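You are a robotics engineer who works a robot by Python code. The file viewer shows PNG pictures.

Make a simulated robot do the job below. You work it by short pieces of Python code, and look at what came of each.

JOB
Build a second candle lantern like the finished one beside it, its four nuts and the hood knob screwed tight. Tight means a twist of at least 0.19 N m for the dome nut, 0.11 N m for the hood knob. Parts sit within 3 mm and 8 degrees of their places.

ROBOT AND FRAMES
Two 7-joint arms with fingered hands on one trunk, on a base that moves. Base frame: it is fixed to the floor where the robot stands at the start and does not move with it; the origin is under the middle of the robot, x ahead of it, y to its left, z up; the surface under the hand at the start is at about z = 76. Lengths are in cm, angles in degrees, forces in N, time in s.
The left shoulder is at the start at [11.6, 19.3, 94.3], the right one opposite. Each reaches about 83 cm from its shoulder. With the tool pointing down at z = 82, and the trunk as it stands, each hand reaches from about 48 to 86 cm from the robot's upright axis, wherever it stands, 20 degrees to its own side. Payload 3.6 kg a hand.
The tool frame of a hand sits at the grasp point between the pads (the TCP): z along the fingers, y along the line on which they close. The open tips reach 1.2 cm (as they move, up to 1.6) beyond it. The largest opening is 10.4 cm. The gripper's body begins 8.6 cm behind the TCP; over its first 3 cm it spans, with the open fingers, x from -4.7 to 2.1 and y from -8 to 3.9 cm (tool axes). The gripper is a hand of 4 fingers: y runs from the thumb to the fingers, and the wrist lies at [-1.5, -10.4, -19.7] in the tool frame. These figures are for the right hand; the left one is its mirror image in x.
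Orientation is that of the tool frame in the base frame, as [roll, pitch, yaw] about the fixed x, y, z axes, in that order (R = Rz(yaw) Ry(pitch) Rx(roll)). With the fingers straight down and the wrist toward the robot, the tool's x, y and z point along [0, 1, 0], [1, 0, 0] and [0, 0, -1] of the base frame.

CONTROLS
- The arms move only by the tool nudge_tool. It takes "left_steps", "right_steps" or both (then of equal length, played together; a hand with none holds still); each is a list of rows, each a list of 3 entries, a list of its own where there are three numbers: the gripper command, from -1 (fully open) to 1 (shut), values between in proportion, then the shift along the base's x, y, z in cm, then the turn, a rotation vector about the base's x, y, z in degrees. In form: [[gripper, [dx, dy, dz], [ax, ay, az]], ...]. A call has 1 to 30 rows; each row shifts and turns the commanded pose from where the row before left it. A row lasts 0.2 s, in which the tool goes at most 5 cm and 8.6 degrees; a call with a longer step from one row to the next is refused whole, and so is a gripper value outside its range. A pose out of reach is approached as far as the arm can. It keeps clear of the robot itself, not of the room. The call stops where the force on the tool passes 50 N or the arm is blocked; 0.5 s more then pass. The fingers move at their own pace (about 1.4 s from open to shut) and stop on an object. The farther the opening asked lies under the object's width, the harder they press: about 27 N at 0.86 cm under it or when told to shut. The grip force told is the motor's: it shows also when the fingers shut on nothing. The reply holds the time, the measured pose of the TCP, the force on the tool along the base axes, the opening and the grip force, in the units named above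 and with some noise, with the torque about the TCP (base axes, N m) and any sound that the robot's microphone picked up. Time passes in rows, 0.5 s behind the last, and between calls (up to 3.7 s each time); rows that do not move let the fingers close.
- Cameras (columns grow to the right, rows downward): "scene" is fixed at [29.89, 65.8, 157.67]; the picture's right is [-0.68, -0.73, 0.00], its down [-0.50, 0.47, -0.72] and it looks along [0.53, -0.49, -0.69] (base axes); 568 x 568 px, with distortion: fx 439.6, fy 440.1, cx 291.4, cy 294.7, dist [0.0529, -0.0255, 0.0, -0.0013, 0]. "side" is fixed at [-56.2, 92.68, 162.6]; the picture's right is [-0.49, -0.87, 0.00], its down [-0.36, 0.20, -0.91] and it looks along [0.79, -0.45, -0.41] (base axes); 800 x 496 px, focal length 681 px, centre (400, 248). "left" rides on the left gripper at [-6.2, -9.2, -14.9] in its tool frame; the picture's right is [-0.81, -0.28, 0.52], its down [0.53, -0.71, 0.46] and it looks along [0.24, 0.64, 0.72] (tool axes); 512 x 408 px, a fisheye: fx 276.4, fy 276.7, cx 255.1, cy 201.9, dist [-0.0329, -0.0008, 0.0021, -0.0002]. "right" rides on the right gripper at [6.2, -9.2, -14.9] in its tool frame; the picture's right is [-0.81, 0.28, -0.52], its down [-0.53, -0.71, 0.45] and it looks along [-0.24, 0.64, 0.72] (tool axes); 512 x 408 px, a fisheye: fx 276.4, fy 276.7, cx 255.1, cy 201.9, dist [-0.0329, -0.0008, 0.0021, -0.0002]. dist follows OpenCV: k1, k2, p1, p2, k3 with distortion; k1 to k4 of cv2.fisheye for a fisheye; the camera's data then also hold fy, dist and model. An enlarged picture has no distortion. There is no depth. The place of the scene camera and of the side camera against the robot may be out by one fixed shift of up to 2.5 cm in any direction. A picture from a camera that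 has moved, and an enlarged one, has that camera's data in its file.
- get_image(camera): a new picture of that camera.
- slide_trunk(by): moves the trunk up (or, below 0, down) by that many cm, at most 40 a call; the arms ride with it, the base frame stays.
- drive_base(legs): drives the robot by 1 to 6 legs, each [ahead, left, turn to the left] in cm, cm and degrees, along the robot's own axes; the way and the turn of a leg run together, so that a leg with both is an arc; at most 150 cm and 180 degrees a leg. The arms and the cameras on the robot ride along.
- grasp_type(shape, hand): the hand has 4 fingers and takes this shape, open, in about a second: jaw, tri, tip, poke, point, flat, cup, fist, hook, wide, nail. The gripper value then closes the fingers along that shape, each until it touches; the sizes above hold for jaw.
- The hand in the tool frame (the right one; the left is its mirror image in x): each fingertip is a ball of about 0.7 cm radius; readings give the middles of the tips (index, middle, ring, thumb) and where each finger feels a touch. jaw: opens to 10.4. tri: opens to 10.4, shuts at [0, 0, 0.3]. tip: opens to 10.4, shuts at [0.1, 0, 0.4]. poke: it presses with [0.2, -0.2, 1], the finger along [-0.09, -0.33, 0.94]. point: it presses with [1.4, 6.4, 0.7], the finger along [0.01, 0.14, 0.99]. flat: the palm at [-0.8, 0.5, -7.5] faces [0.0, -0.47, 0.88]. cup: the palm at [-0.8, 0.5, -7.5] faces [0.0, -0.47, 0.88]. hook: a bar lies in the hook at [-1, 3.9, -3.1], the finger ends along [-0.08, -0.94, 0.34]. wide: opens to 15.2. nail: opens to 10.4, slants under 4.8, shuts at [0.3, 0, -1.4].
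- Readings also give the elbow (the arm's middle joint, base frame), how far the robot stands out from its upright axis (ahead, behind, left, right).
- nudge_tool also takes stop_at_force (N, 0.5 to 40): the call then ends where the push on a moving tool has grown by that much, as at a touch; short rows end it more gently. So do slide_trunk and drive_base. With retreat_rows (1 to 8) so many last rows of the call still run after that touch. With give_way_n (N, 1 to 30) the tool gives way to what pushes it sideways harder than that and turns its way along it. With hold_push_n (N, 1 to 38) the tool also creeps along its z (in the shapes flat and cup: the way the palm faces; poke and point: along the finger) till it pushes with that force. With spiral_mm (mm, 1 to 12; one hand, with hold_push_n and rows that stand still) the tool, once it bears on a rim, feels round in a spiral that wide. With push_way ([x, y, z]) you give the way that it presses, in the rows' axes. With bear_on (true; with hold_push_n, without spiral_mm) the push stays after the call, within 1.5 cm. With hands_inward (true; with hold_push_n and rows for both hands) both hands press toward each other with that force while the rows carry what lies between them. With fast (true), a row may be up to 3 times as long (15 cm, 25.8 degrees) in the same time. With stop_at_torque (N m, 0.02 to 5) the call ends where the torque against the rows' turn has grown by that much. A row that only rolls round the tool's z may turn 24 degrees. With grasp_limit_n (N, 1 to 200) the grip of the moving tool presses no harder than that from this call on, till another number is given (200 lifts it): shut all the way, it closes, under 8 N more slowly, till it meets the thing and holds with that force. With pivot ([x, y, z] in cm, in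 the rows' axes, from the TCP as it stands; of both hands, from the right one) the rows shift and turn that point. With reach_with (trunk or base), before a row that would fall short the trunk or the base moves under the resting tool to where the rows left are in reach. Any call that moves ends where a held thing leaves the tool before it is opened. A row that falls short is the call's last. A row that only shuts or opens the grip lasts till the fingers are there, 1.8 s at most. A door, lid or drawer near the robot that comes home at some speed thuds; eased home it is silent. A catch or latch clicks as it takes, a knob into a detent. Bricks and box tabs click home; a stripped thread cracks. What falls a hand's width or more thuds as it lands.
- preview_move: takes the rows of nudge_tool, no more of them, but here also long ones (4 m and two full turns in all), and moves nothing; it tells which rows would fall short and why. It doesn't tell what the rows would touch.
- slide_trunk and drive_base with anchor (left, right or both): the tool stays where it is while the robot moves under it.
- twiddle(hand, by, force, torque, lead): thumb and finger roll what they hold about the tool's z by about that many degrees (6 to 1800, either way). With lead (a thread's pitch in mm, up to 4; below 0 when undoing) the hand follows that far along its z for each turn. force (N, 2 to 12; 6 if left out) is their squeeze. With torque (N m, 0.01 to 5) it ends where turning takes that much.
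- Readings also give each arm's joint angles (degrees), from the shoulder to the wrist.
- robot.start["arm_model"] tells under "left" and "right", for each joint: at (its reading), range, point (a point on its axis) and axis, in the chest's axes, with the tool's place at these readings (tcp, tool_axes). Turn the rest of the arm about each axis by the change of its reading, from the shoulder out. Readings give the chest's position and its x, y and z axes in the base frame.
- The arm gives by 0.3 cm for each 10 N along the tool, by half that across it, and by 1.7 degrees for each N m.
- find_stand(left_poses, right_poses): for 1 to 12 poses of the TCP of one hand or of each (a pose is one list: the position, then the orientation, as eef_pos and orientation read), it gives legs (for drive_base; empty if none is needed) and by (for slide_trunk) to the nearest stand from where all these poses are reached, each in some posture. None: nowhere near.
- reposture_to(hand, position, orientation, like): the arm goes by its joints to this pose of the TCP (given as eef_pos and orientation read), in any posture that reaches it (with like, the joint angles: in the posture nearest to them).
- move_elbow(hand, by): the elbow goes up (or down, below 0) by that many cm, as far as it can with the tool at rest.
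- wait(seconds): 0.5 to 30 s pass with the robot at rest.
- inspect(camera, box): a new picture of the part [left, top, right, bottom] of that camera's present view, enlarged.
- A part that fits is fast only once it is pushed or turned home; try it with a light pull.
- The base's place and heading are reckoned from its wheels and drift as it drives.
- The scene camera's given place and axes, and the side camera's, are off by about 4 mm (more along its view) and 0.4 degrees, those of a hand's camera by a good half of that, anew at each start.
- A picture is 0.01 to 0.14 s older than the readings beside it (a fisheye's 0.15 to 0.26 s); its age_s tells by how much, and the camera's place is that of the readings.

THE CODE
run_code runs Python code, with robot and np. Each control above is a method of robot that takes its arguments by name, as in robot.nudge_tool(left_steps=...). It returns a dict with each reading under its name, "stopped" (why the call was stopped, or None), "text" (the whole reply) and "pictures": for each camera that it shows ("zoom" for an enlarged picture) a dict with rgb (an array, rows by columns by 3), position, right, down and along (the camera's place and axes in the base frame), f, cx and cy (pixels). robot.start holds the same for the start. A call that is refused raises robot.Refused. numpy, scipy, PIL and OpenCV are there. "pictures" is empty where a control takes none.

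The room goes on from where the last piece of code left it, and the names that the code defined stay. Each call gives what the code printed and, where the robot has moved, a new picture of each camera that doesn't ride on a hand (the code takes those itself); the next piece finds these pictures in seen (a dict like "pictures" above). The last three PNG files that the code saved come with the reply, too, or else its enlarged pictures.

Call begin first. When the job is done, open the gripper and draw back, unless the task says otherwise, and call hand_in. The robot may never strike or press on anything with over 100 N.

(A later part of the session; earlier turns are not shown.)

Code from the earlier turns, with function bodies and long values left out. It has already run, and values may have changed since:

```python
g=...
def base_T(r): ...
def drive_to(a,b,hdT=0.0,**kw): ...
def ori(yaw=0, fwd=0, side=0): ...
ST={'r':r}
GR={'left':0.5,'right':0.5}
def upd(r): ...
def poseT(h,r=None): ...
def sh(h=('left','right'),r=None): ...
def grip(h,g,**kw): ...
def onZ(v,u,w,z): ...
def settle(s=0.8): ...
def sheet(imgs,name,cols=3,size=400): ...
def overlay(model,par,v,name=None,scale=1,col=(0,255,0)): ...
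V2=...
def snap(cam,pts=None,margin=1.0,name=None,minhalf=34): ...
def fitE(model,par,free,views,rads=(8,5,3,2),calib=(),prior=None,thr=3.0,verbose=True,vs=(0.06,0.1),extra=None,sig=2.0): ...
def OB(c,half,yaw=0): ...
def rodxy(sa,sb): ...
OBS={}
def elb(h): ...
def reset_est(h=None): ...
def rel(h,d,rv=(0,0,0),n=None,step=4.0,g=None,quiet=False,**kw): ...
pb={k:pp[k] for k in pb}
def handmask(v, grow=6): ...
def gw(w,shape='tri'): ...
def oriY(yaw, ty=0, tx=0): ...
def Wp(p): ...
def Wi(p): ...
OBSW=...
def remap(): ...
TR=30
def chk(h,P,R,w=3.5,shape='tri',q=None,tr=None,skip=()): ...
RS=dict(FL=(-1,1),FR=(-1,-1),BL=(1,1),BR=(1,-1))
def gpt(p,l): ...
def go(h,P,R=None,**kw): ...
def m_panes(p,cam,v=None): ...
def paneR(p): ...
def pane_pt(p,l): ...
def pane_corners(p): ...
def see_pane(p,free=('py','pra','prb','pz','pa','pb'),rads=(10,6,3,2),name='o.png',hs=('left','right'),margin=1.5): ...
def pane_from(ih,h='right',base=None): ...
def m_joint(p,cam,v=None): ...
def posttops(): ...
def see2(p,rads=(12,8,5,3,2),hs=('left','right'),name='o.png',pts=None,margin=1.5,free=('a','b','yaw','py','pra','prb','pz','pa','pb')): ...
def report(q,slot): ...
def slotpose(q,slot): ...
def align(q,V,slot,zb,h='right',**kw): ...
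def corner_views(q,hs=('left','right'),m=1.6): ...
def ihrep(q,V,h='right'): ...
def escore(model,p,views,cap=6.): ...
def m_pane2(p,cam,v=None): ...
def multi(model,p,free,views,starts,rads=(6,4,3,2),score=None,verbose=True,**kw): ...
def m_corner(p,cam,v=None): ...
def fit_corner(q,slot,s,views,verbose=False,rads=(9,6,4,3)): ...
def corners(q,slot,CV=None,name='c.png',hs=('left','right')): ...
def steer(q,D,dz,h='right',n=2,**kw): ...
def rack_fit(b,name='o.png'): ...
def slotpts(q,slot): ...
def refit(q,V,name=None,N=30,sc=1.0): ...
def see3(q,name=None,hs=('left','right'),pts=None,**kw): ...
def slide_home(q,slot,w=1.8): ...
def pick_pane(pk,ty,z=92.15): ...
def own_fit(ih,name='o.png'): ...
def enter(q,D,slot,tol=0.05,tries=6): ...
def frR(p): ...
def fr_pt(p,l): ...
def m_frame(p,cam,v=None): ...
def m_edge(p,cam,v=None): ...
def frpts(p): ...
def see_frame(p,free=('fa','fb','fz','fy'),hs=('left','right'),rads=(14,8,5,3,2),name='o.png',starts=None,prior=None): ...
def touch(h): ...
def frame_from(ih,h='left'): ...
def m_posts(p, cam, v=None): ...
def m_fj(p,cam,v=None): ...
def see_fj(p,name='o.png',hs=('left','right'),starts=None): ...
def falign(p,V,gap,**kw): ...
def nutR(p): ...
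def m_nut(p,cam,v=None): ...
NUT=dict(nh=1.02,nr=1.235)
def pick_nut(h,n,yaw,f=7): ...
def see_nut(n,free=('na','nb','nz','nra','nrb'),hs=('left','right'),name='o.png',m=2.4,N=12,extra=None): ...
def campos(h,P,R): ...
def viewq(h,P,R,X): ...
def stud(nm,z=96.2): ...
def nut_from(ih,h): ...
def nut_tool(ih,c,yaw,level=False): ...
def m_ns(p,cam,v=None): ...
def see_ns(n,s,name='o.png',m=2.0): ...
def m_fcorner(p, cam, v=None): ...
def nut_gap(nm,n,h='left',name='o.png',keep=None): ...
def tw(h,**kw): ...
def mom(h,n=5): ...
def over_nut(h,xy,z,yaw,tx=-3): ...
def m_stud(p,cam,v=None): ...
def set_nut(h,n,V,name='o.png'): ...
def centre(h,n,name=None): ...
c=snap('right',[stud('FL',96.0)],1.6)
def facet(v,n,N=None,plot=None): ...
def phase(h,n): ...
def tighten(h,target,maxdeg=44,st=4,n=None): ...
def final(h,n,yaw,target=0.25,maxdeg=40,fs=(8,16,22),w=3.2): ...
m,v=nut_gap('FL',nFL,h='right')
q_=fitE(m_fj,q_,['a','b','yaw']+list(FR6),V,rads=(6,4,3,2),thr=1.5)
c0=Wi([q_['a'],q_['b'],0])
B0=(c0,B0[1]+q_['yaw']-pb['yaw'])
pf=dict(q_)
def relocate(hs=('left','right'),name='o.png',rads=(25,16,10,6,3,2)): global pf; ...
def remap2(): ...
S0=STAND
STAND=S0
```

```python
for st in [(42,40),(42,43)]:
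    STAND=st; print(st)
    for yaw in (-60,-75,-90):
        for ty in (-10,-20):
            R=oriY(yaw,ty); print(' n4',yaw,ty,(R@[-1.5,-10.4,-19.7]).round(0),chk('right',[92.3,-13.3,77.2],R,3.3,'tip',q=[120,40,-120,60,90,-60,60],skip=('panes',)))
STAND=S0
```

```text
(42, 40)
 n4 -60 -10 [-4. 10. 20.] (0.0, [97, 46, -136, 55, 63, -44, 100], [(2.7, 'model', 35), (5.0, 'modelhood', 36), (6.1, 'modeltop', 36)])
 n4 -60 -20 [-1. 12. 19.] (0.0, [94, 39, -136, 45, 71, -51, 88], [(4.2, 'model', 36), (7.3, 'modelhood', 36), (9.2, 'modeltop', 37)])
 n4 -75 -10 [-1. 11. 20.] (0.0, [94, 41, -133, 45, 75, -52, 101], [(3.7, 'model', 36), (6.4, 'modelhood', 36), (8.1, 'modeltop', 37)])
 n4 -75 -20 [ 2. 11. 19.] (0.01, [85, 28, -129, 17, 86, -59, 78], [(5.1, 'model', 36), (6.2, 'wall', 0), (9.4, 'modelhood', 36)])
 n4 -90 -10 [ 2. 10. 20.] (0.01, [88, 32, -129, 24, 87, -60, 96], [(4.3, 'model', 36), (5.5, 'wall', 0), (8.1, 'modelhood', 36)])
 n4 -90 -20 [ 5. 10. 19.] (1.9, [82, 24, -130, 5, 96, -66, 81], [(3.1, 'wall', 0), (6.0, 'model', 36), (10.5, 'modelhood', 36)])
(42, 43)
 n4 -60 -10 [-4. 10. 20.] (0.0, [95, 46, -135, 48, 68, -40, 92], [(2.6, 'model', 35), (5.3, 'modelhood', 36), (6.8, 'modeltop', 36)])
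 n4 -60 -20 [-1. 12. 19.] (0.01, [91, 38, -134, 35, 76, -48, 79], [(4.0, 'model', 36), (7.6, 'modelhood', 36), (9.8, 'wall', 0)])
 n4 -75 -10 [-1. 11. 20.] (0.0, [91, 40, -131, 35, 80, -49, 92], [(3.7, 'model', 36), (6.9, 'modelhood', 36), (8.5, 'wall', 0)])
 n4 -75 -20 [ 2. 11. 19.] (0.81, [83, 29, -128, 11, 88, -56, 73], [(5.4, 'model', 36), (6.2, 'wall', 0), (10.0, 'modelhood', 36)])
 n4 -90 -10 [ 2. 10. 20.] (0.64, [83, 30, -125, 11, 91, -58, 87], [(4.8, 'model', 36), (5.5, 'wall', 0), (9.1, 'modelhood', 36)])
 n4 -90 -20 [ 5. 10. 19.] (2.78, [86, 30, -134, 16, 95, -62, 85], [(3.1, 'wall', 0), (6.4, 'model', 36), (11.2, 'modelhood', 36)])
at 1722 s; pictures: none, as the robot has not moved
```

```python
import inspect as _i
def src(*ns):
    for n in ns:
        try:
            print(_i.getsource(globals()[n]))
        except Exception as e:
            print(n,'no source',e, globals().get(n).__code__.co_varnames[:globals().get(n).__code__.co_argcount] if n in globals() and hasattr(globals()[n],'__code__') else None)
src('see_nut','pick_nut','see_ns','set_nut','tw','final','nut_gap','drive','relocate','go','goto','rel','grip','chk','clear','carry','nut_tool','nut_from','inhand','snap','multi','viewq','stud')
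print(poseT('left'),poseT('right'))
print(pb,pf)
print(OBS.keys() if isinstance(OBS,dict) else OBS)
```

```text
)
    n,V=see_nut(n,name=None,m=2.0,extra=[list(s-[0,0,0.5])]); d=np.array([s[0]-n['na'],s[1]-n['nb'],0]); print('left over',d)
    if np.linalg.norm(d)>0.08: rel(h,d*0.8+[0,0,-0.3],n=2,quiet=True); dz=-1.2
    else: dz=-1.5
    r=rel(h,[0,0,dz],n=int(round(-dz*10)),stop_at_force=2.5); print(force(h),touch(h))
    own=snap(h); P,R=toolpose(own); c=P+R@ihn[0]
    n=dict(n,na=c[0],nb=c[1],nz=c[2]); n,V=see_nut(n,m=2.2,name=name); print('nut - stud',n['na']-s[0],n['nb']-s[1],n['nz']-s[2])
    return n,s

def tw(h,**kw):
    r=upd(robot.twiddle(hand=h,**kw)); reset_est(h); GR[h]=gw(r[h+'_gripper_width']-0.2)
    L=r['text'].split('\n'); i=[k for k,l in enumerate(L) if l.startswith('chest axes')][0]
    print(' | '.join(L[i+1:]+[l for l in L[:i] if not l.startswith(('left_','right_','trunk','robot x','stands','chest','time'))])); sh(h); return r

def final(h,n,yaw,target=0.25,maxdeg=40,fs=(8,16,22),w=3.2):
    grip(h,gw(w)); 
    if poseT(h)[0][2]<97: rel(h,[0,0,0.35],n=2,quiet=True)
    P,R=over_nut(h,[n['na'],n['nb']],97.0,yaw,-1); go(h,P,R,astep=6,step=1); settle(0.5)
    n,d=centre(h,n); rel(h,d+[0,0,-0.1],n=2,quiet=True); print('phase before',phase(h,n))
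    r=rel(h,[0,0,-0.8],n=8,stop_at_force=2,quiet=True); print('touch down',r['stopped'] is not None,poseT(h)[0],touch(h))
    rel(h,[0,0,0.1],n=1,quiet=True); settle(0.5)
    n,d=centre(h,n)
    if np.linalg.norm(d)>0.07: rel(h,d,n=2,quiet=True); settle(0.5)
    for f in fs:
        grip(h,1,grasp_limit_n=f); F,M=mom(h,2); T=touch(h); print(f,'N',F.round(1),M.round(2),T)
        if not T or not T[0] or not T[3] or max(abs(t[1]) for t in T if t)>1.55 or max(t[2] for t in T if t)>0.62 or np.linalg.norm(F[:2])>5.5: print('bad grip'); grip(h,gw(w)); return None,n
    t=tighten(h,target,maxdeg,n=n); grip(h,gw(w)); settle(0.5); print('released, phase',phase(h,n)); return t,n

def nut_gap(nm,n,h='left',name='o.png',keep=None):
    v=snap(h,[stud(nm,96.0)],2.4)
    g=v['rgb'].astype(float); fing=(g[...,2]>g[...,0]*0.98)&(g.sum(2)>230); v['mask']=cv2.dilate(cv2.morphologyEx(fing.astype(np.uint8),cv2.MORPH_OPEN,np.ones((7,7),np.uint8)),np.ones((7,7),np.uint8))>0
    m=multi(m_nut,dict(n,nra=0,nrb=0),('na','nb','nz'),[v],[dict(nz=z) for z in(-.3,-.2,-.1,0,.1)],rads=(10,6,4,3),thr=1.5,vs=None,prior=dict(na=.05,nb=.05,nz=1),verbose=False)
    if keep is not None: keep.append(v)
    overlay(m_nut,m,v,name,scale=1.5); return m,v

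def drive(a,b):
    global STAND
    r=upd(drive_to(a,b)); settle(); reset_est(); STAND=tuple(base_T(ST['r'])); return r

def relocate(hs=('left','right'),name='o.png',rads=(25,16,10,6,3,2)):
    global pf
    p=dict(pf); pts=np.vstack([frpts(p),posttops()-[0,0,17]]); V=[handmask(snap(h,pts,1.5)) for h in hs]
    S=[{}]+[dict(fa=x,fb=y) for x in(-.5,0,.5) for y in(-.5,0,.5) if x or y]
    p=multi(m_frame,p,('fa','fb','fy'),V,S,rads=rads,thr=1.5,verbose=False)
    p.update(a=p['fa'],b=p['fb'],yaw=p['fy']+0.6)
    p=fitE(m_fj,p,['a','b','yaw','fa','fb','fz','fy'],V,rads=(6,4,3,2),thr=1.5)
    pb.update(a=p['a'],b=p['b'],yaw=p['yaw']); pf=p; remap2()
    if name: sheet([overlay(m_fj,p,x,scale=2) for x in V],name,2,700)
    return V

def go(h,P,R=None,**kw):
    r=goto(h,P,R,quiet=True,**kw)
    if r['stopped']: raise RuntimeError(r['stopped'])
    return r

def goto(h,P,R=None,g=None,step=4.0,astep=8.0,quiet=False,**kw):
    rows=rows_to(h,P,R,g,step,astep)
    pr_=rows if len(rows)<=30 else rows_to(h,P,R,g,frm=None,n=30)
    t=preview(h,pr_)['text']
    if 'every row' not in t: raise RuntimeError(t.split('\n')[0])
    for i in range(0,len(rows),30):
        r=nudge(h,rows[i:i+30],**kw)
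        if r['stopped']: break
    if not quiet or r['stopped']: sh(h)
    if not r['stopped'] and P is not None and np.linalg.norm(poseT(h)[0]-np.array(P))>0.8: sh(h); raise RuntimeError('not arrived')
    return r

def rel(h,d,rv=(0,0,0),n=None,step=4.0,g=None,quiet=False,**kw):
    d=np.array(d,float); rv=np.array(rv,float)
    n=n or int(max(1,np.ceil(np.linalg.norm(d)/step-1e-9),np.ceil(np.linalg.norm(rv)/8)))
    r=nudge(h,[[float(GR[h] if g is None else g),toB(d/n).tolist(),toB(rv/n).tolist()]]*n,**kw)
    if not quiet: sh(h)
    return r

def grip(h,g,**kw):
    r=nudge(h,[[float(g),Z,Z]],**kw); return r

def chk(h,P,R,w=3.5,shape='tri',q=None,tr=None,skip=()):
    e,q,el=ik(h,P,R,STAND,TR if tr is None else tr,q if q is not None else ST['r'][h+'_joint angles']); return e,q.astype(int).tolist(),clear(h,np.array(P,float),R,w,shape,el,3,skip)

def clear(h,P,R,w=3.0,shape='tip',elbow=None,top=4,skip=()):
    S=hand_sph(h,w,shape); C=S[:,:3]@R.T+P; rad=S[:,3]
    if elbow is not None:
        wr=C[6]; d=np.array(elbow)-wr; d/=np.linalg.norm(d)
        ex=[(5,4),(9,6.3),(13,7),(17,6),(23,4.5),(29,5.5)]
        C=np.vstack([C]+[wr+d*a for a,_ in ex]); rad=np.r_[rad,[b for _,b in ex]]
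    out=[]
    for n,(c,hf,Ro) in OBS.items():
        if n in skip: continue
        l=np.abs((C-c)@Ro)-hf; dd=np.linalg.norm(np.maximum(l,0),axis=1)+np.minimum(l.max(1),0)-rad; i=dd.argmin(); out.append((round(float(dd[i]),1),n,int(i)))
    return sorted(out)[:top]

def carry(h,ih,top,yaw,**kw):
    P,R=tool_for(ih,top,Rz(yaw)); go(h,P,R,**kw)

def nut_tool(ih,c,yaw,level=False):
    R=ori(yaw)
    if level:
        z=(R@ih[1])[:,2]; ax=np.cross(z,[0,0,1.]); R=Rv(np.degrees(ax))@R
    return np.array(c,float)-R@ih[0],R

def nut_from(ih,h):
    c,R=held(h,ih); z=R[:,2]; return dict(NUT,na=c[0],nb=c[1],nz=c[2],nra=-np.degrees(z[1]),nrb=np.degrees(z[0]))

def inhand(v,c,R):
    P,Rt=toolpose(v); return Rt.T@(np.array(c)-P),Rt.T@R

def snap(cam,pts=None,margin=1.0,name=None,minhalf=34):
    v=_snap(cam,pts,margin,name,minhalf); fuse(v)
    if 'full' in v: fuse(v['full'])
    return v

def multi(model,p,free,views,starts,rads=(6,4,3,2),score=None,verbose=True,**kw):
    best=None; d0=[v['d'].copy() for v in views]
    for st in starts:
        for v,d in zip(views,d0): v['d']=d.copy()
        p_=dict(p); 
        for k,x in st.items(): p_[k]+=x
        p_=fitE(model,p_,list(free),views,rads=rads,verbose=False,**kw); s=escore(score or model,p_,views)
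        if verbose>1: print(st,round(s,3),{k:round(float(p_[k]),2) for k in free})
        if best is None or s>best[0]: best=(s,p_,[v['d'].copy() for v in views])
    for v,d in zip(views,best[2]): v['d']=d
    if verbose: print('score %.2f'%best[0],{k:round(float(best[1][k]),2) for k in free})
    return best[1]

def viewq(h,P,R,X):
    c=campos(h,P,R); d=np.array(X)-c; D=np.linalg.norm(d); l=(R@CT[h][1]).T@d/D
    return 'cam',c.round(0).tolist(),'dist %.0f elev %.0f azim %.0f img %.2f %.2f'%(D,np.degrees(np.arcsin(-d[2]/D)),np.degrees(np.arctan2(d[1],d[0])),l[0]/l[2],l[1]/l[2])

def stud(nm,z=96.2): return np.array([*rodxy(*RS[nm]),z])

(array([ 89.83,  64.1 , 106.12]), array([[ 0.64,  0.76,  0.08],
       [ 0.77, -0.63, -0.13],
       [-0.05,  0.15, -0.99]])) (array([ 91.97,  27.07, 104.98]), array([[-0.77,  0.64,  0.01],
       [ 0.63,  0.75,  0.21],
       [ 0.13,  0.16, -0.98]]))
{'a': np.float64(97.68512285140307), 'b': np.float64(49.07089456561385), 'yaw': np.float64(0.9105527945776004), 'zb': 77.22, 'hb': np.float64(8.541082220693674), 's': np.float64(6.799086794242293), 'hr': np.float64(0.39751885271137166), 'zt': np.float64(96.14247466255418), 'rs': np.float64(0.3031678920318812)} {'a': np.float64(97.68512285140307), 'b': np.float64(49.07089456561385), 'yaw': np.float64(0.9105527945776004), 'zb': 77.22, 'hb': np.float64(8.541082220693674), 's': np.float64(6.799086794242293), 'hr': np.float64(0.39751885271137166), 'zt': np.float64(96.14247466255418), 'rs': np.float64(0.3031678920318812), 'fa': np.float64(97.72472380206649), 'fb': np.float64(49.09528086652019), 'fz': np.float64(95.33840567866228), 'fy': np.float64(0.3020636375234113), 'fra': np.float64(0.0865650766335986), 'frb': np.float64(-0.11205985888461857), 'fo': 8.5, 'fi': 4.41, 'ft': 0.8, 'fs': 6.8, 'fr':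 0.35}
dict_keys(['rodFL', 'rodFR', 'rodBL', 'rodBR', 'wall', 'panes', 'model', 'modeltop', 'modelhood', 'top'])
at 1722 s; pictures: none, as the robot has not moved
```

```python
print(STAND,TR,ST['r']['left_joint angles'],ST['r']['right_joint angles'],elb('left'),elb('right'))
S0=STAND
for st in [(38,42),(40,42),(42,42),(40,45),(42,45)]:
    STAND=st; print('stand',st)
    for nm,h,P,R,sp in [('L now','left',*poseT('left'),'tri'),('R now','right',*poseT('right'),'tip'),
        ('pick3','left',[99.8,64.3,77.2],ori(-30),'tip'),('pick3 -45','left',[99.8,64.3,77.2],ori(-45),'tip'),('BL60','left',stud('BL',96.2),ori(62),'tip'),('BL30','left',stud('BL',96.0),ori(32),'tri'),
        ('BR-45','right',stud('BR',96.2),ori(-40),'tip'),('BR-70','right',stud('BR',96.0),ori(-70),'tri')]:
        print('  ',nm,chk(h,P,R,3.2,sp,skip=('rodBL','rodBR','top') if nm[0]=='B' else ()))
STAND=S0
```

```text
(np.float64(28.675613890865954), np.float64(35.69682854235059), -0.6999999999999993) 30 [96.2, 56.8, -69.6, 73.8, 103.3, -56.2, -29.0] [96.1, 32.3, -68.8, 67.2, 97.0, -56.5, -22.1] [ 53.16  79.39 121.27] [ 60.04   1.84 119.34]
stand (38, 42)
   L now (0.0, [95, 69, -73, 106, 91, -49, -4], [(9.4, 'rodFL', 24), (11.0, 'top', 24), (14.5, 'rodBL', 28)])
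   R now (0.01, [91, 55, -67, 96, 97, -54, -14], [(11.7, 'modeltop', 39), (12.0, 'wall', 12), (13.5, 'rodFR', 24)])
   pick3 (0.01, [77, 33, -81, 50, 89, -30, -23], [(3.7, 'top', 20), (4.2, 'rodBL', 20), (4.8, 'wall', 12)])
   pick3 -45 (0.0, [76, 27, -72, 35, 106, -41, -59], [(3.1, 'top', 26), (3.6, 'rodBL', 26), (4.6, 'wall', 12)])
   BL60 (0.01, [98, 7, -82, 44, 40, -92, 99], [(2.2, 'wall', 0), (9.7, 'rodFL', 32), (13.5, 'rodFR', 21)])
   BL30 (0.01, [97, 21, -84, 66, 42, -79, 81], [(0.5, 'wall', 30), (8.7, 'rodFL', 22), (13.2, 'rodFR', 21)])
   BR-45 (0.0, [99, -10, -84, 32, 41, -81, 87], [(0.9, 'wall', 26), (9.1, 'rodFR', 22), (13.2, 'rodFL', 21)])
   BR-70 (3.39, [100, -21, -81, 6, 39, -85, 103], [(0.4, 'wall', 0), (9.5, 'rodFR', 33), (13.7, 'rodFL', 4)])
stand (40, 42)
   L now (0.0, [94, 72, -73, 111, 90, -48, -2], [(9.4, 'rodFL', 24), (11.0, 'top', 24), (14.5, 'rodBL', 28)])
   R now (0.0, [90, 58, -68, 102, 96, -53, -11], [(10.9, 'modeltop', 39), (12.0, 'wall', 12), (13.5, 'rodFR', 24)])
   pick3 (0.01, [76, 38, -83, 58, 83, -28, -14], [(3.7, 'top', 20), (4.2, 'rodBL', 20), (4.8, 'wall', 12)])
   pick3 -45 (0.01, [75, 34, -75, 48, 102, -38, -51], [(3.1, 'top', 26), (3.6, 'rodBL', 26), (4.6, 'wall', 12)])
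   BL60 (0.0, [97, 12, -81, 55, 40, -97, 103], [(2.2, 'wall', 0), (9.7, 'rodFL', 32), (13.5, 'rodFR', 21)])
   BL30 (0.0, [96, 24, -84, 73, 41, -82, 84], [(0.5, 'wall', 30), (8.7, 'rodFL', 22), (13.2, 'rodFR', 21)])
   BR-45 (0.0, [98, -4, -84, 46, 40, -87, 92], [(0.9, 'wall', 26), (9.1, 'rodFR', 22), (13.2, 'rodFL', 21)])
   BR-70 (1.98, [100, -21, -80, 6, 39, -87, 104], [(0.4, 'wall', 0), (9.5, 'rodFR', 33), (13.7, 'rodFL', 4)])
stand (42, 42)
   L now (0.0, [94, 75, -73, 116, 90, -48, 0], [(9.4, 'rodFL', 24), (11.0, 'top', 24), (14.5, 'rodBL', 28)])
   R now (0.01, [89, 61, -68, 107, 95, -51, -8], [(11.3, 'modeltop', 39), (12.0, 'wall', 12), (13.5, 'rodFR', 24)])
   pick3 (0.01, [76, 42, -85, 66, 77, -26, -6], [(3.7, 'top', 20), (4.2, 'rodBL', 20), (4.8, 'wall', 12)])
   pick3 -45 (0.0, [73, 39, -77, 57, 99, -35, -45], [(3.1, 'top', 26), (3.6, 'rodBL', 26), (4.6, 'wall', 12)])
   BL60 (0.01, [96, 16, -81, 64, 40, -100, 107], [(2.2, 'wall', 0), (9.7, 'rodFL', 32), (13.5, 'rodFR', 21)])
   BL30 (0.0, [95, 27, -84, 80, 40, -85, 87], [(0.5, 'wall', 30), (8.7, 'rodFL', 22), (13.2, 'rodFR', 21)])
   BR-45 (0.0, [97, 0, -84, 56, 39, -92, 96], [(0.9, 'wall', 26), (9.1, 'rodFR', 22), (13.2, 'rodFL', 21)])
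   BR-70 (0.48, [100, -21, -88, 15, 46, -93, 108], [(0.4, 'wall', 0), (9.5, 'rodFR', 33), (13.7, 'rodFL', 4)])
stand (40, 45)
   L now (0.0, [96, 69, -74, 113, 85, -49, 5], [(9.4, 'rodFL', 24), (11.0, 'top', 24), (14.5, 'rodBL', 28)])
   R now (0.0, [89, 61, -66, 100, 100, -54, -17], [(12.0, 'wall', 12), (12.6, 'modeltop', 39), (13.5, 'rodFR', 24)])
   pick3 (0.01, [77, 36, -85, 60, 76, -27, -5], [(3.7, 'top', 20), (4.2, 'rodBL', 20), (4.8, 'wall', 12)])
   pick3 -45 (0.01, [75, 32, -77, 51, 98, -35, -44], [(3.1, 'top', 26), (3.6, 'rodBL', 26), (4.6, 'wall', 12)])
   BL60 (0.01, [97, 7, -81, 51, 40, -97, 104], [(2.2, 'wall', 0), (9.7, 'rodFL', 32), (13.5, 'rodFR', 21)])
   BL30 (0.0, [97, 20, -84, 71, 41, -83, 86], [(0.5, 'wall', 30), (8.7, 'rodFL', 22), (13.2, 'rodFR', 21)])
   BR-45 (0.0, [98, 2, -84, 53, 40, -88, 93], [(0.9, 'wall', 26), (9.1, 'rodFR', 22), (13.2, 'rodFL', 21)])
   BR-70 (0.73, [100, -20, -80, 11, 38, -89, 103], [(0.4, 'wall', 0), (9.5, 'rodFR', 33), (13.7, 'rodFL', 4)])
stand (42, 45)
   L now (0.01, [95, 72, -74, 118, 84, -48, 8], [(9.4, 'rodFL', 24), (11.0, 'top', 24), (14.5, 'rodBL', 28)])
   R now (0.0, [88, 64, -66, 105, 100, -52, -15], [(12.0, 'wall', 12), (12.5, 'modeltop', 39), (13.5, 'rodFR', 24)])
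   pick3 (0.0, [76, 39, -86, 68, 69, -27, 3], [(3.7, 'top', 20), (4.2, 'rodBL', 20), (4.8, 'wall', 12)])
   pick3 -45 (0.01, [74, 37, -80, 59, 94, -33, -37], [(3.1, 'top', 26), (3.6, 'rodBL', 26), (4.6, 'wall', 12)])
   BL60 (0.0, [96, 11, -81, 60, 40, -101, 108], [(2.2, 'wall', 0), (9.7, 'rodFL', 32), (13.5, 'rodFR', 21)])
   BL30 (0.0, [96, 23, -84, 78, 40, -86, 89], [(0.5, 'wall', 30), (8.7, 'rodFL', 22), (13.2, 'rodFR', 21)])
   BR-45 (0.01, [96, 5, -84, 62, 39, -92, 96], [(0.9, 'wall', 26), (9.1, 'rodFR', 22), (13.2, 'rodFL', 21)])
   BR-70 (0.01, [98, -12, -80, 29, 38, -98, 109], [(0.4, 'wall', 0), (9.5, 'rodFR', 33), (13.7, 'rodFL', 4)])
at 1722 s; pictures: none, as the robot has not moved
```

```python
r=upd(drive_to(41.5,43,anchor='both')); settle(); reset_est(); STAND=tuple(base_T(ST['r'])); print(STAND); sh('left'); sh('right'); print(elb('left'),elb('right'))
V=relocate(); print(pb,pf)
```

```text
drive None [41.54 43.09 -0.6 ]
(np.float64(41.552990885105956), np.float64(43.096771903499935), -0.5999999999999996)
left t=1727 stop None T [ 89.95  64.18 106.18] rv [ -6.   -7.4 -39.7] F [ 0.3 -0.4 -0.2] M [-0.01  0.01 -0.02] w 3.43 f 0.1 j [ 93  74 -72 115  88 -48   2]
right t=1727 stop None T [ 91.9   27.06 104.86] rv [11.3 -5.4 49.8] F [-0.4 -1.1  1.2] M [ 0.02  0.01 -0.02] w 2.07 f 0.1 j [ 89  60 -67 104  97 -52 -12]
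[ 57.66  91.39 122.27] [ 62.63  -2.04 119.49]
a=97.647(0.05) b=49.049(0.06) yaw=0.827(0.08) fa=97.694(0.05) fb=49.049(0.06) fz=95.315(0.03) fy=0.215(0.12) | n,med [(434, 0.43), (464, 0.54)]
{'a': np.float64(97.64724007119881), 'b': np.float64(49.04907749535096), 'yaw': np.float64(0.8274594952371762), 'zb': 77.22, 'hb': np.float64(8.541082220693674), 's': np.float64(6.799086794242293), 'hr': np.float64(0.39751885271137166), 'zt': np.float64(96.14247466255418), 'rs': np.float64(0.3031678920318812)} {'a': np.float64(97.64724007119881), 'b': np.float64(49.04907749535096), 'yaw': np.float64(0.8274594952371762), 'zb': 77.22, 'hb': np.float64(8.541082220693674), 's': np.float64(6.799086794242293), 'hr': np.float64(0.39751885271137166), 'zt': np.float64(96.14247466255418), 'rs': np.float64(0.3031678920318812), 'fa': np.float64(97.6938168796743), 'fb': np.float64(49.04872665711452), 'fz': np.float64(95.31533478714827), 'fy': np.float64(0.21528797492626028), 'fra': np.float64(0.0865650766335986), 'frb': np.float64(-0.11205985888461857), 'fo': 8.5, 'fi': 4.41, 'ft': 0.8, 'fs': 6.8, 'fr': 0.35}
at 1727 s; pictures: scene, side, o.png
```

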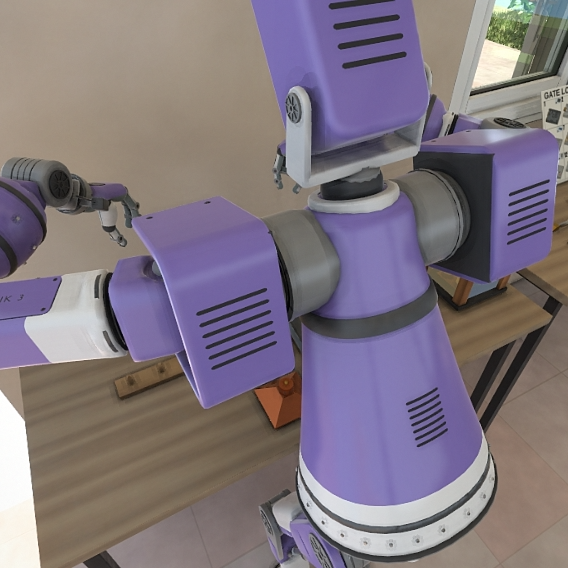

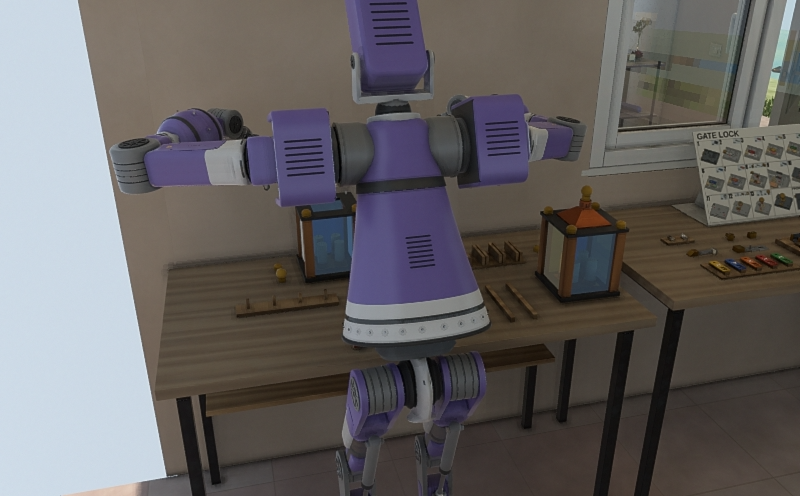

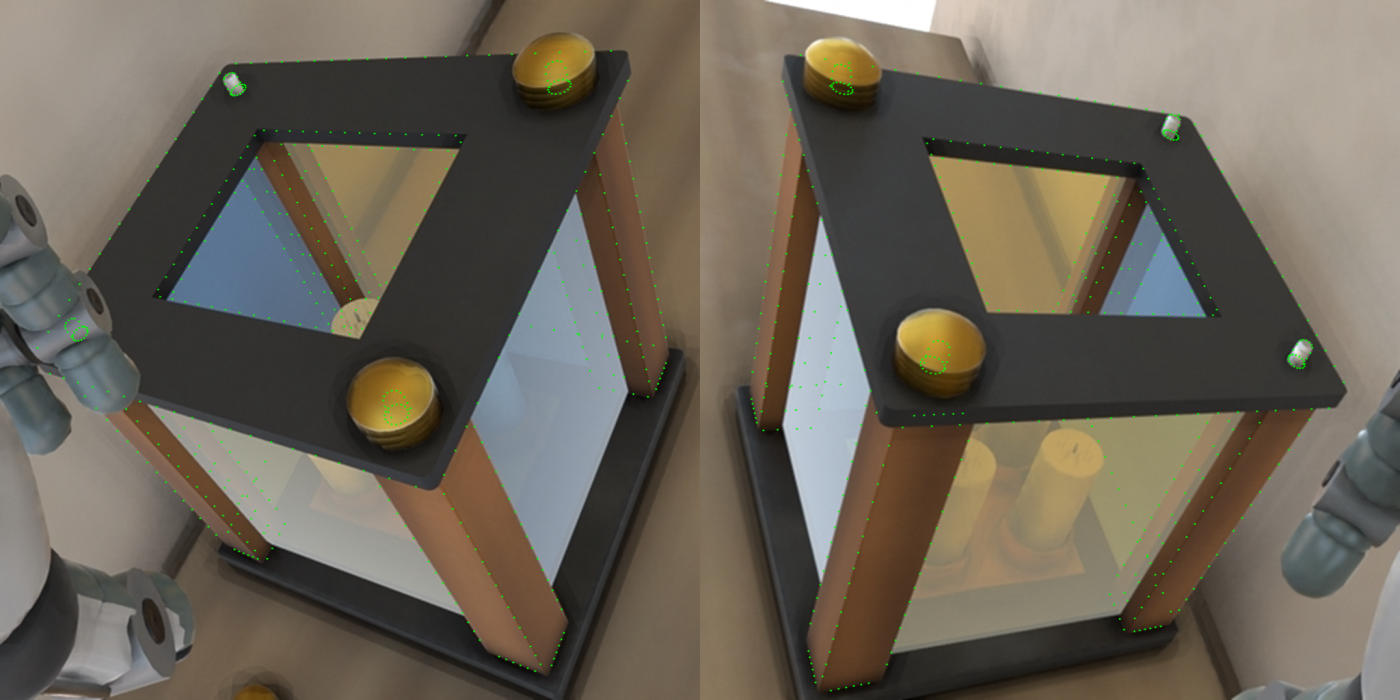

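```python
upd(robot.grasp_type(shape='tip',hand='left')); GR['left']=-1; reset_est('left'); grip('left',gw(3.3))
for z in(100,92,86,82): print(z,chk('left',[99.3,65,z],ori(-30),3.3,'tip'))
go('left',[96,67,104],ori(-30)); go('left',[99.3,65.5,88],ori(-30),step=3); settle(0.5); sh('left'); print(elb('left'))
v=snap('left',[[99.8,64.3,76.5],[92.7,63.4,78]],4,name='a.png'); 
from PIL import Image
Image.fromarray(robot.get_image(camera='left')['pictures']['left']['rgb']).resize((1024,816)).save('b.png')
```

```text
100 (0.0, [94, 56, -77, 92, 76, -54, 8], [(5.3, 'wall', 12), (6.3, 'rodBL', 25), (6.7, 'top', 24)])
92 (0.0, [87, 53, -80, 88, 72, -44, 7], [(4.5, 'top', 26), (5.0, 'rodBL', 26), (5.3, 'wall', 12)])
86 (0.0, [82, 50, -82, 82, 71, -37, 5], [(4.4, 'top', 20), (5.0, 'rodBL', 26), (5.3, 'wall', 12)])
82 (0.0, [79, 47, -83, 76, 71, -32, 2], [(4.4, 'top', 20), (5.0, 'rodBL', 26), (5.3, 'wall', 12)])
left t=1732 stop None T [99.29 65.53 87.95] rv [  0.2  -0.3 -29.8] F [0.5 0.2 0. ] M [ 0.01  0.   -0.05] w 3.42 f 0.1 j [ 82  51 -79  83  71 -40   5]
[ 65.9   84.67 115.1 ]
at 1732 s; pictures: scene, side, a.png, b.png
```

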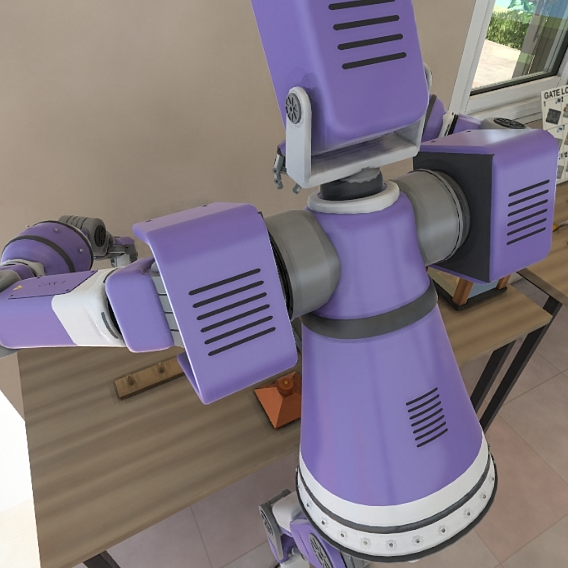

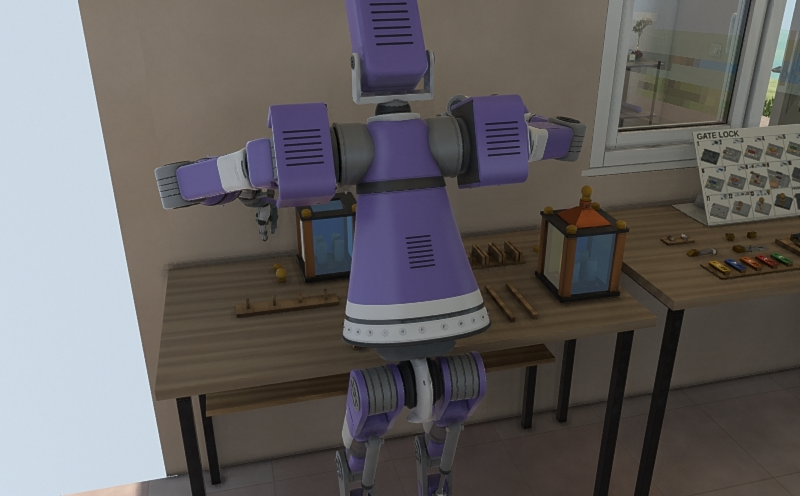

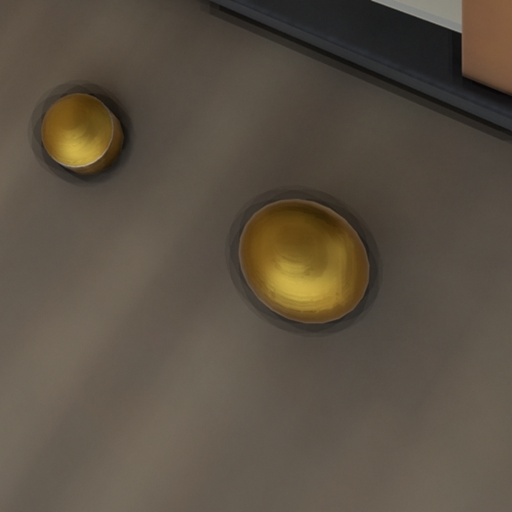

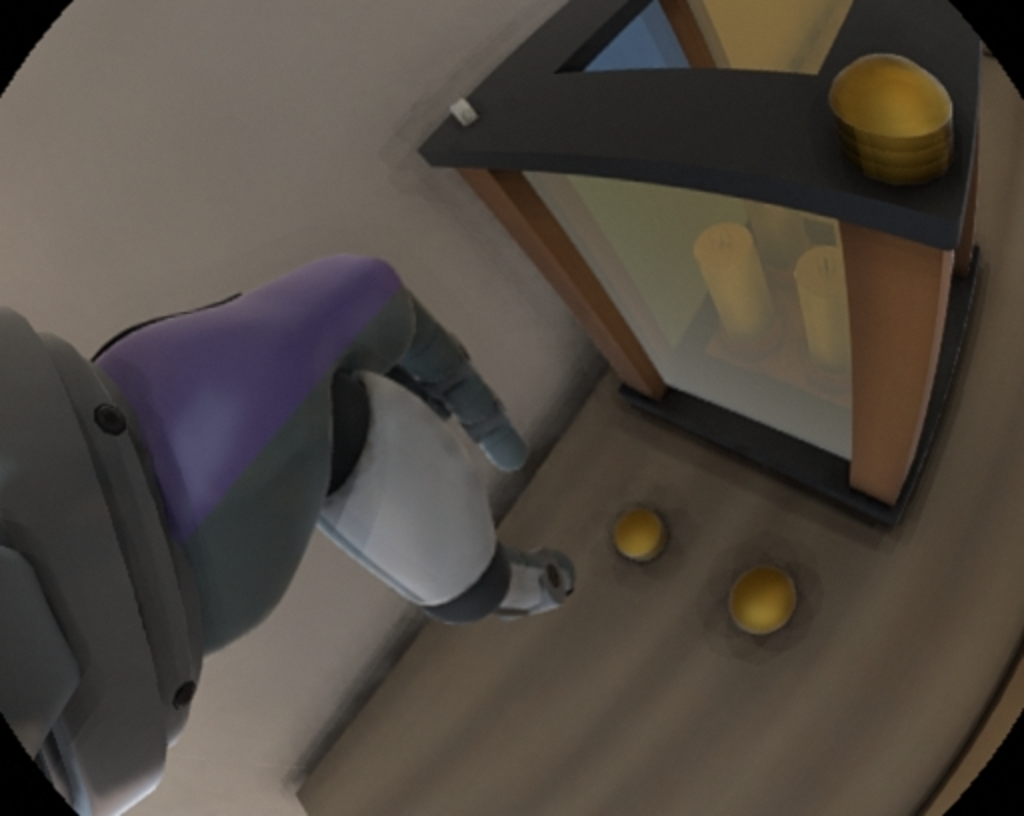

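```python
n3=dict(NUT,na=99.8,nb=64.3,nz=76.0,nra=0,nrb=0)
v=snap('left',[[99.8,64.3,76.5]],2.4)
g=v['rgb'].astype(float); m=(g[...,0]>g[...,2]*2.2)&(g[...,0]>100); ys,xs=np.nonzero(m); c=onZ(v,(xs.mean(),ys.mean()),77.0); print(c)
n3.update(na=c[0],nb=c[1])
n3,V1=see_nut(n3,free=('na','nb'),hs=('left',),name='a.png')
go('left',[n3['na'],n3['nb'],81.5],ori(-30),step=2); settle(0.6)
n3b,V2=see_nut(n3,free=('na','nb'),hs=('left',),name='b.png')
m=fitE(m_nut,dict(n3b),['na','nb','nz'],V1+V2,rads=(6,4,3),thr=1.5); print(m)
```

```text
Traceback (most recent call last):
  File "code217", line 3, in <module>
    g=v['rgb'].astype(float); m=(g[...,0]>g[...,2]*2.2)&(g[...,0]>100); ys,xs=np.nonzero(m); c=onZ(v,(xs.mean(),ys.mean()),77.0); print(c)
                                                                                               ~~~^^^^^^^^^^^^^^^^^^^^^^^^^^^^^^
TypeError: onZ() missing 1 required positional argument: 'z'
at 1732 s; pictures: 2637_zoom.png
```

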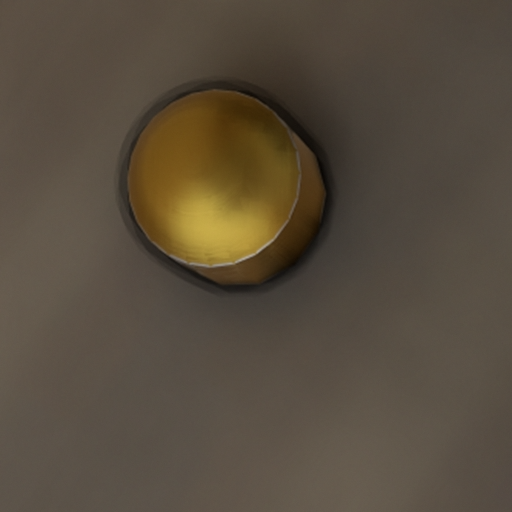

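```python
c=onZ(v,xs.mean(),ys.mean(),77.0); print(c)
n3.update(na=c[0],nb=c[1])
n3,V1=see_nut(n3,free=('na','nb'),hs=('left',),name='a.png')
go('left',[n3['na'],n3['nb'],81.5],ori(-30),step=2); settle(0.6)
n3b,V2=see_nut(n3,free=('na','nb'),hs=('left',),name='b.png')
m=fitE(m_nut,dict(n3b),['na','nb','nz'],V1+V2,rads=(6,4,3),thr=1.5); print(m)
```

```text
[100.35  64.03  77.  ]
score 2.52 {'na': 100.42, 'nb': 63.75}
score 2.27 {'na': 100.44, 'nb': 63.7}
na=100.357(0.08) nb=63.724(0.05) nz=76.170(0.13) | n,med [(48, 0.51), (39, 0.57)]
{'nra': np.float64(-0.2909523137729596), 'nrb': np.float64(-0.18653692869634336), 'nh': 1.02, 'nr': 1.235, 'na': np.float64(100.35722512498032), 'nb': np.float64(63.72422812818276), 'nz': np.float64(76.17003939688607)}
at 1734 s; pictures: scene, side, a.png, b.png
```

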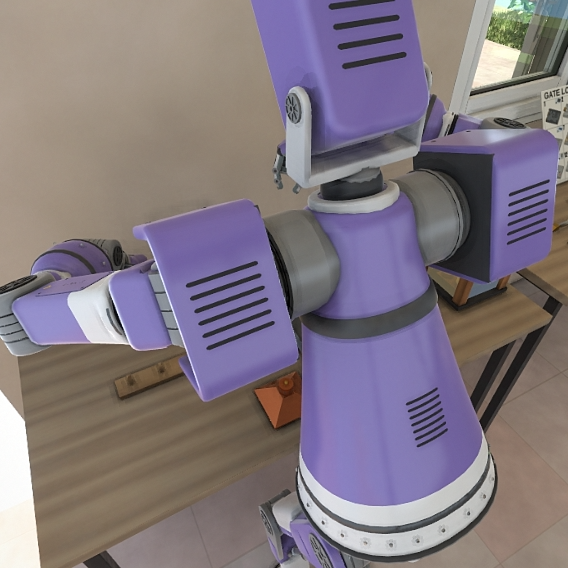

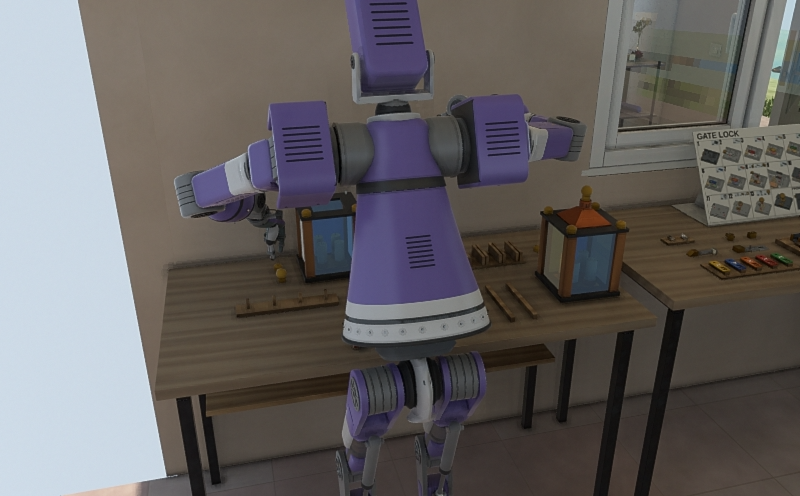

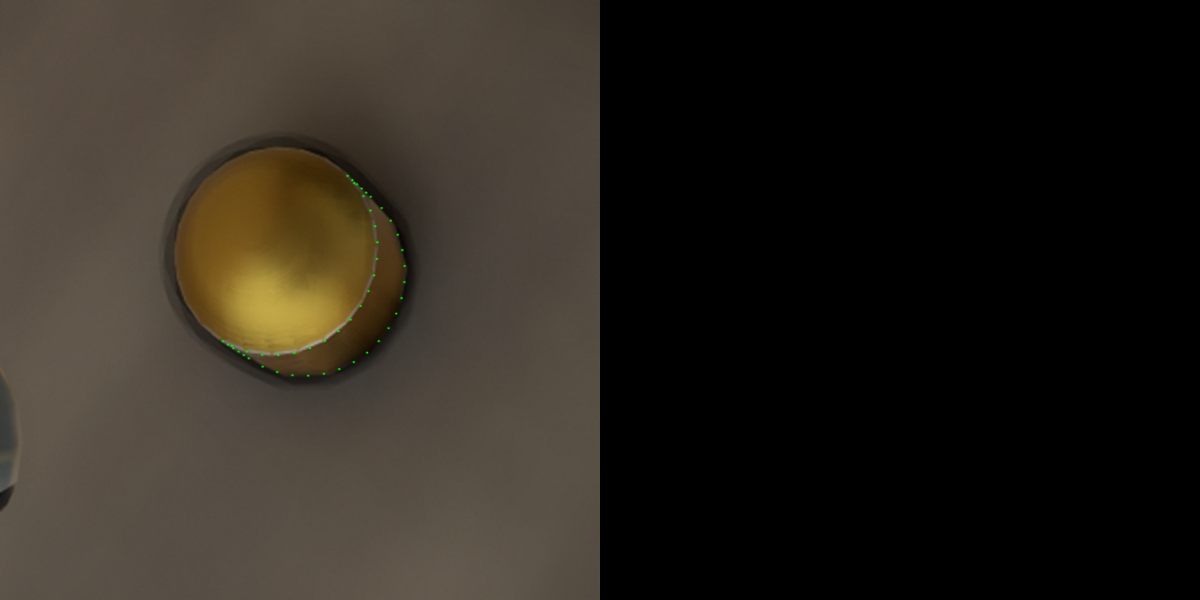

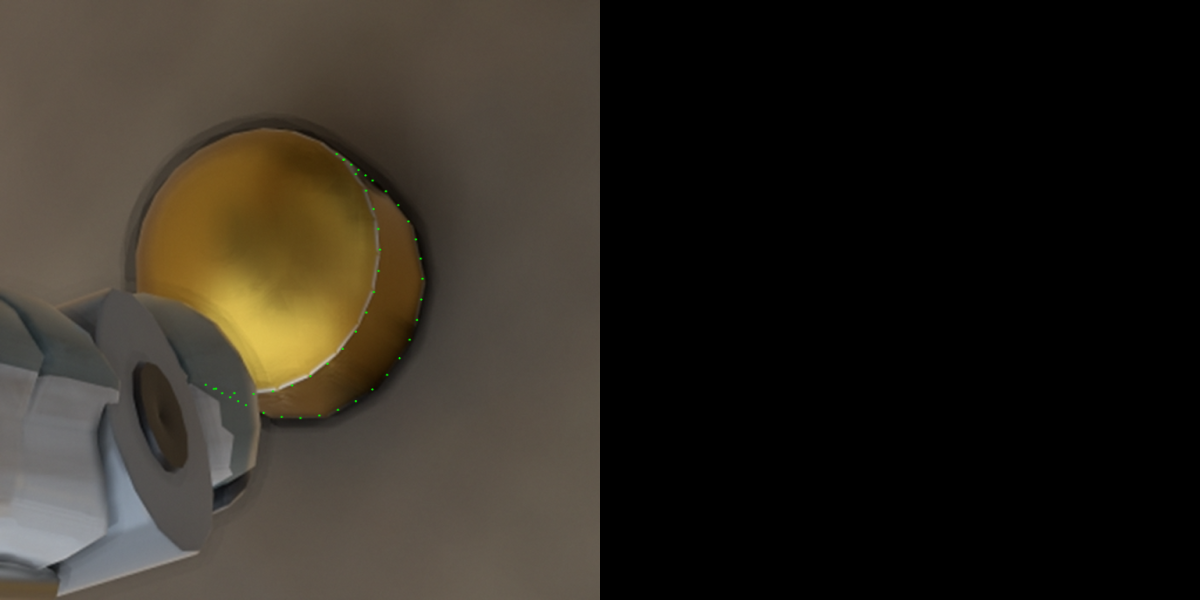

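```python
n3.update(na=100.40,nb=63.72,nz=76.0,nra=0,nrb=0)
print(chk('left',[100.4,63.72,77.2],ori(-30),3.3,'tip'))
pick_nut('left',n3,-30)
r=rel('left',[0,0,2.5],n=4); print(touch('left'))
n=dict(n3,nz=78.5); n,V=see_nut(n,hs=('left',),name='o.png'); print(n)
```

```text
(0.0, [75, 39, -82, 64, 74, -28, -5], [(3.1, 'top', 20), (3.6, 'rodBL', 20), (4.1, 'wall', 12)])
True [100.55  63.62  77.11] [ 0.85 -0.09  0.5 ]
left t=1742 stop None T [100.49  63.71  77.18] rv [ -0.1  -0.2 -29.9] F [-0.3  0.2  1.8] M [-0.02 -0.01  0.02] w 2.01 f 7.0 j [ 74  39 -81  63  74 -28  -6]
[[-0.01, 1.6, 0.39], [0.78, -0.23, -5.73], [2.53, -0.48, -6.46], [0.02, -1.69, 0.28]] [[-0.14, 1.38, 0.47], None, None, [0.01, -1.28, 0.25]]
left t=1743 stop None T [100.5   63.7   79.59] rv [  0.1  -0.1 -29.8] F [-0.1  0.2 -0.3] M [ 0.02 -0.    0.01] w 2.01 f 7.3 j [ 76  41 -80  68  72 -31  -1]
[[-0.05, 1.14, 0.28], None, None, [0.04, -1.3, 0.21]]
score 1.82 {'na': 100.24, 'nb': 63.65, 'nz': 78.68, 'nra': 0.69, 'nrb': 1.15}
{'nra': np.float64(0.6865155176574816), 'nrb': np.float64(1.1494332960613387), 'nh': 1.02, 'nr': 1.235, 'na': np.float64(100.23805274248483), 'nb': np.float64(63.6464028916698), 'nz': np.float64(78.67757854133842)}
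at 1743 s; pictures: scene, side, o.png
```

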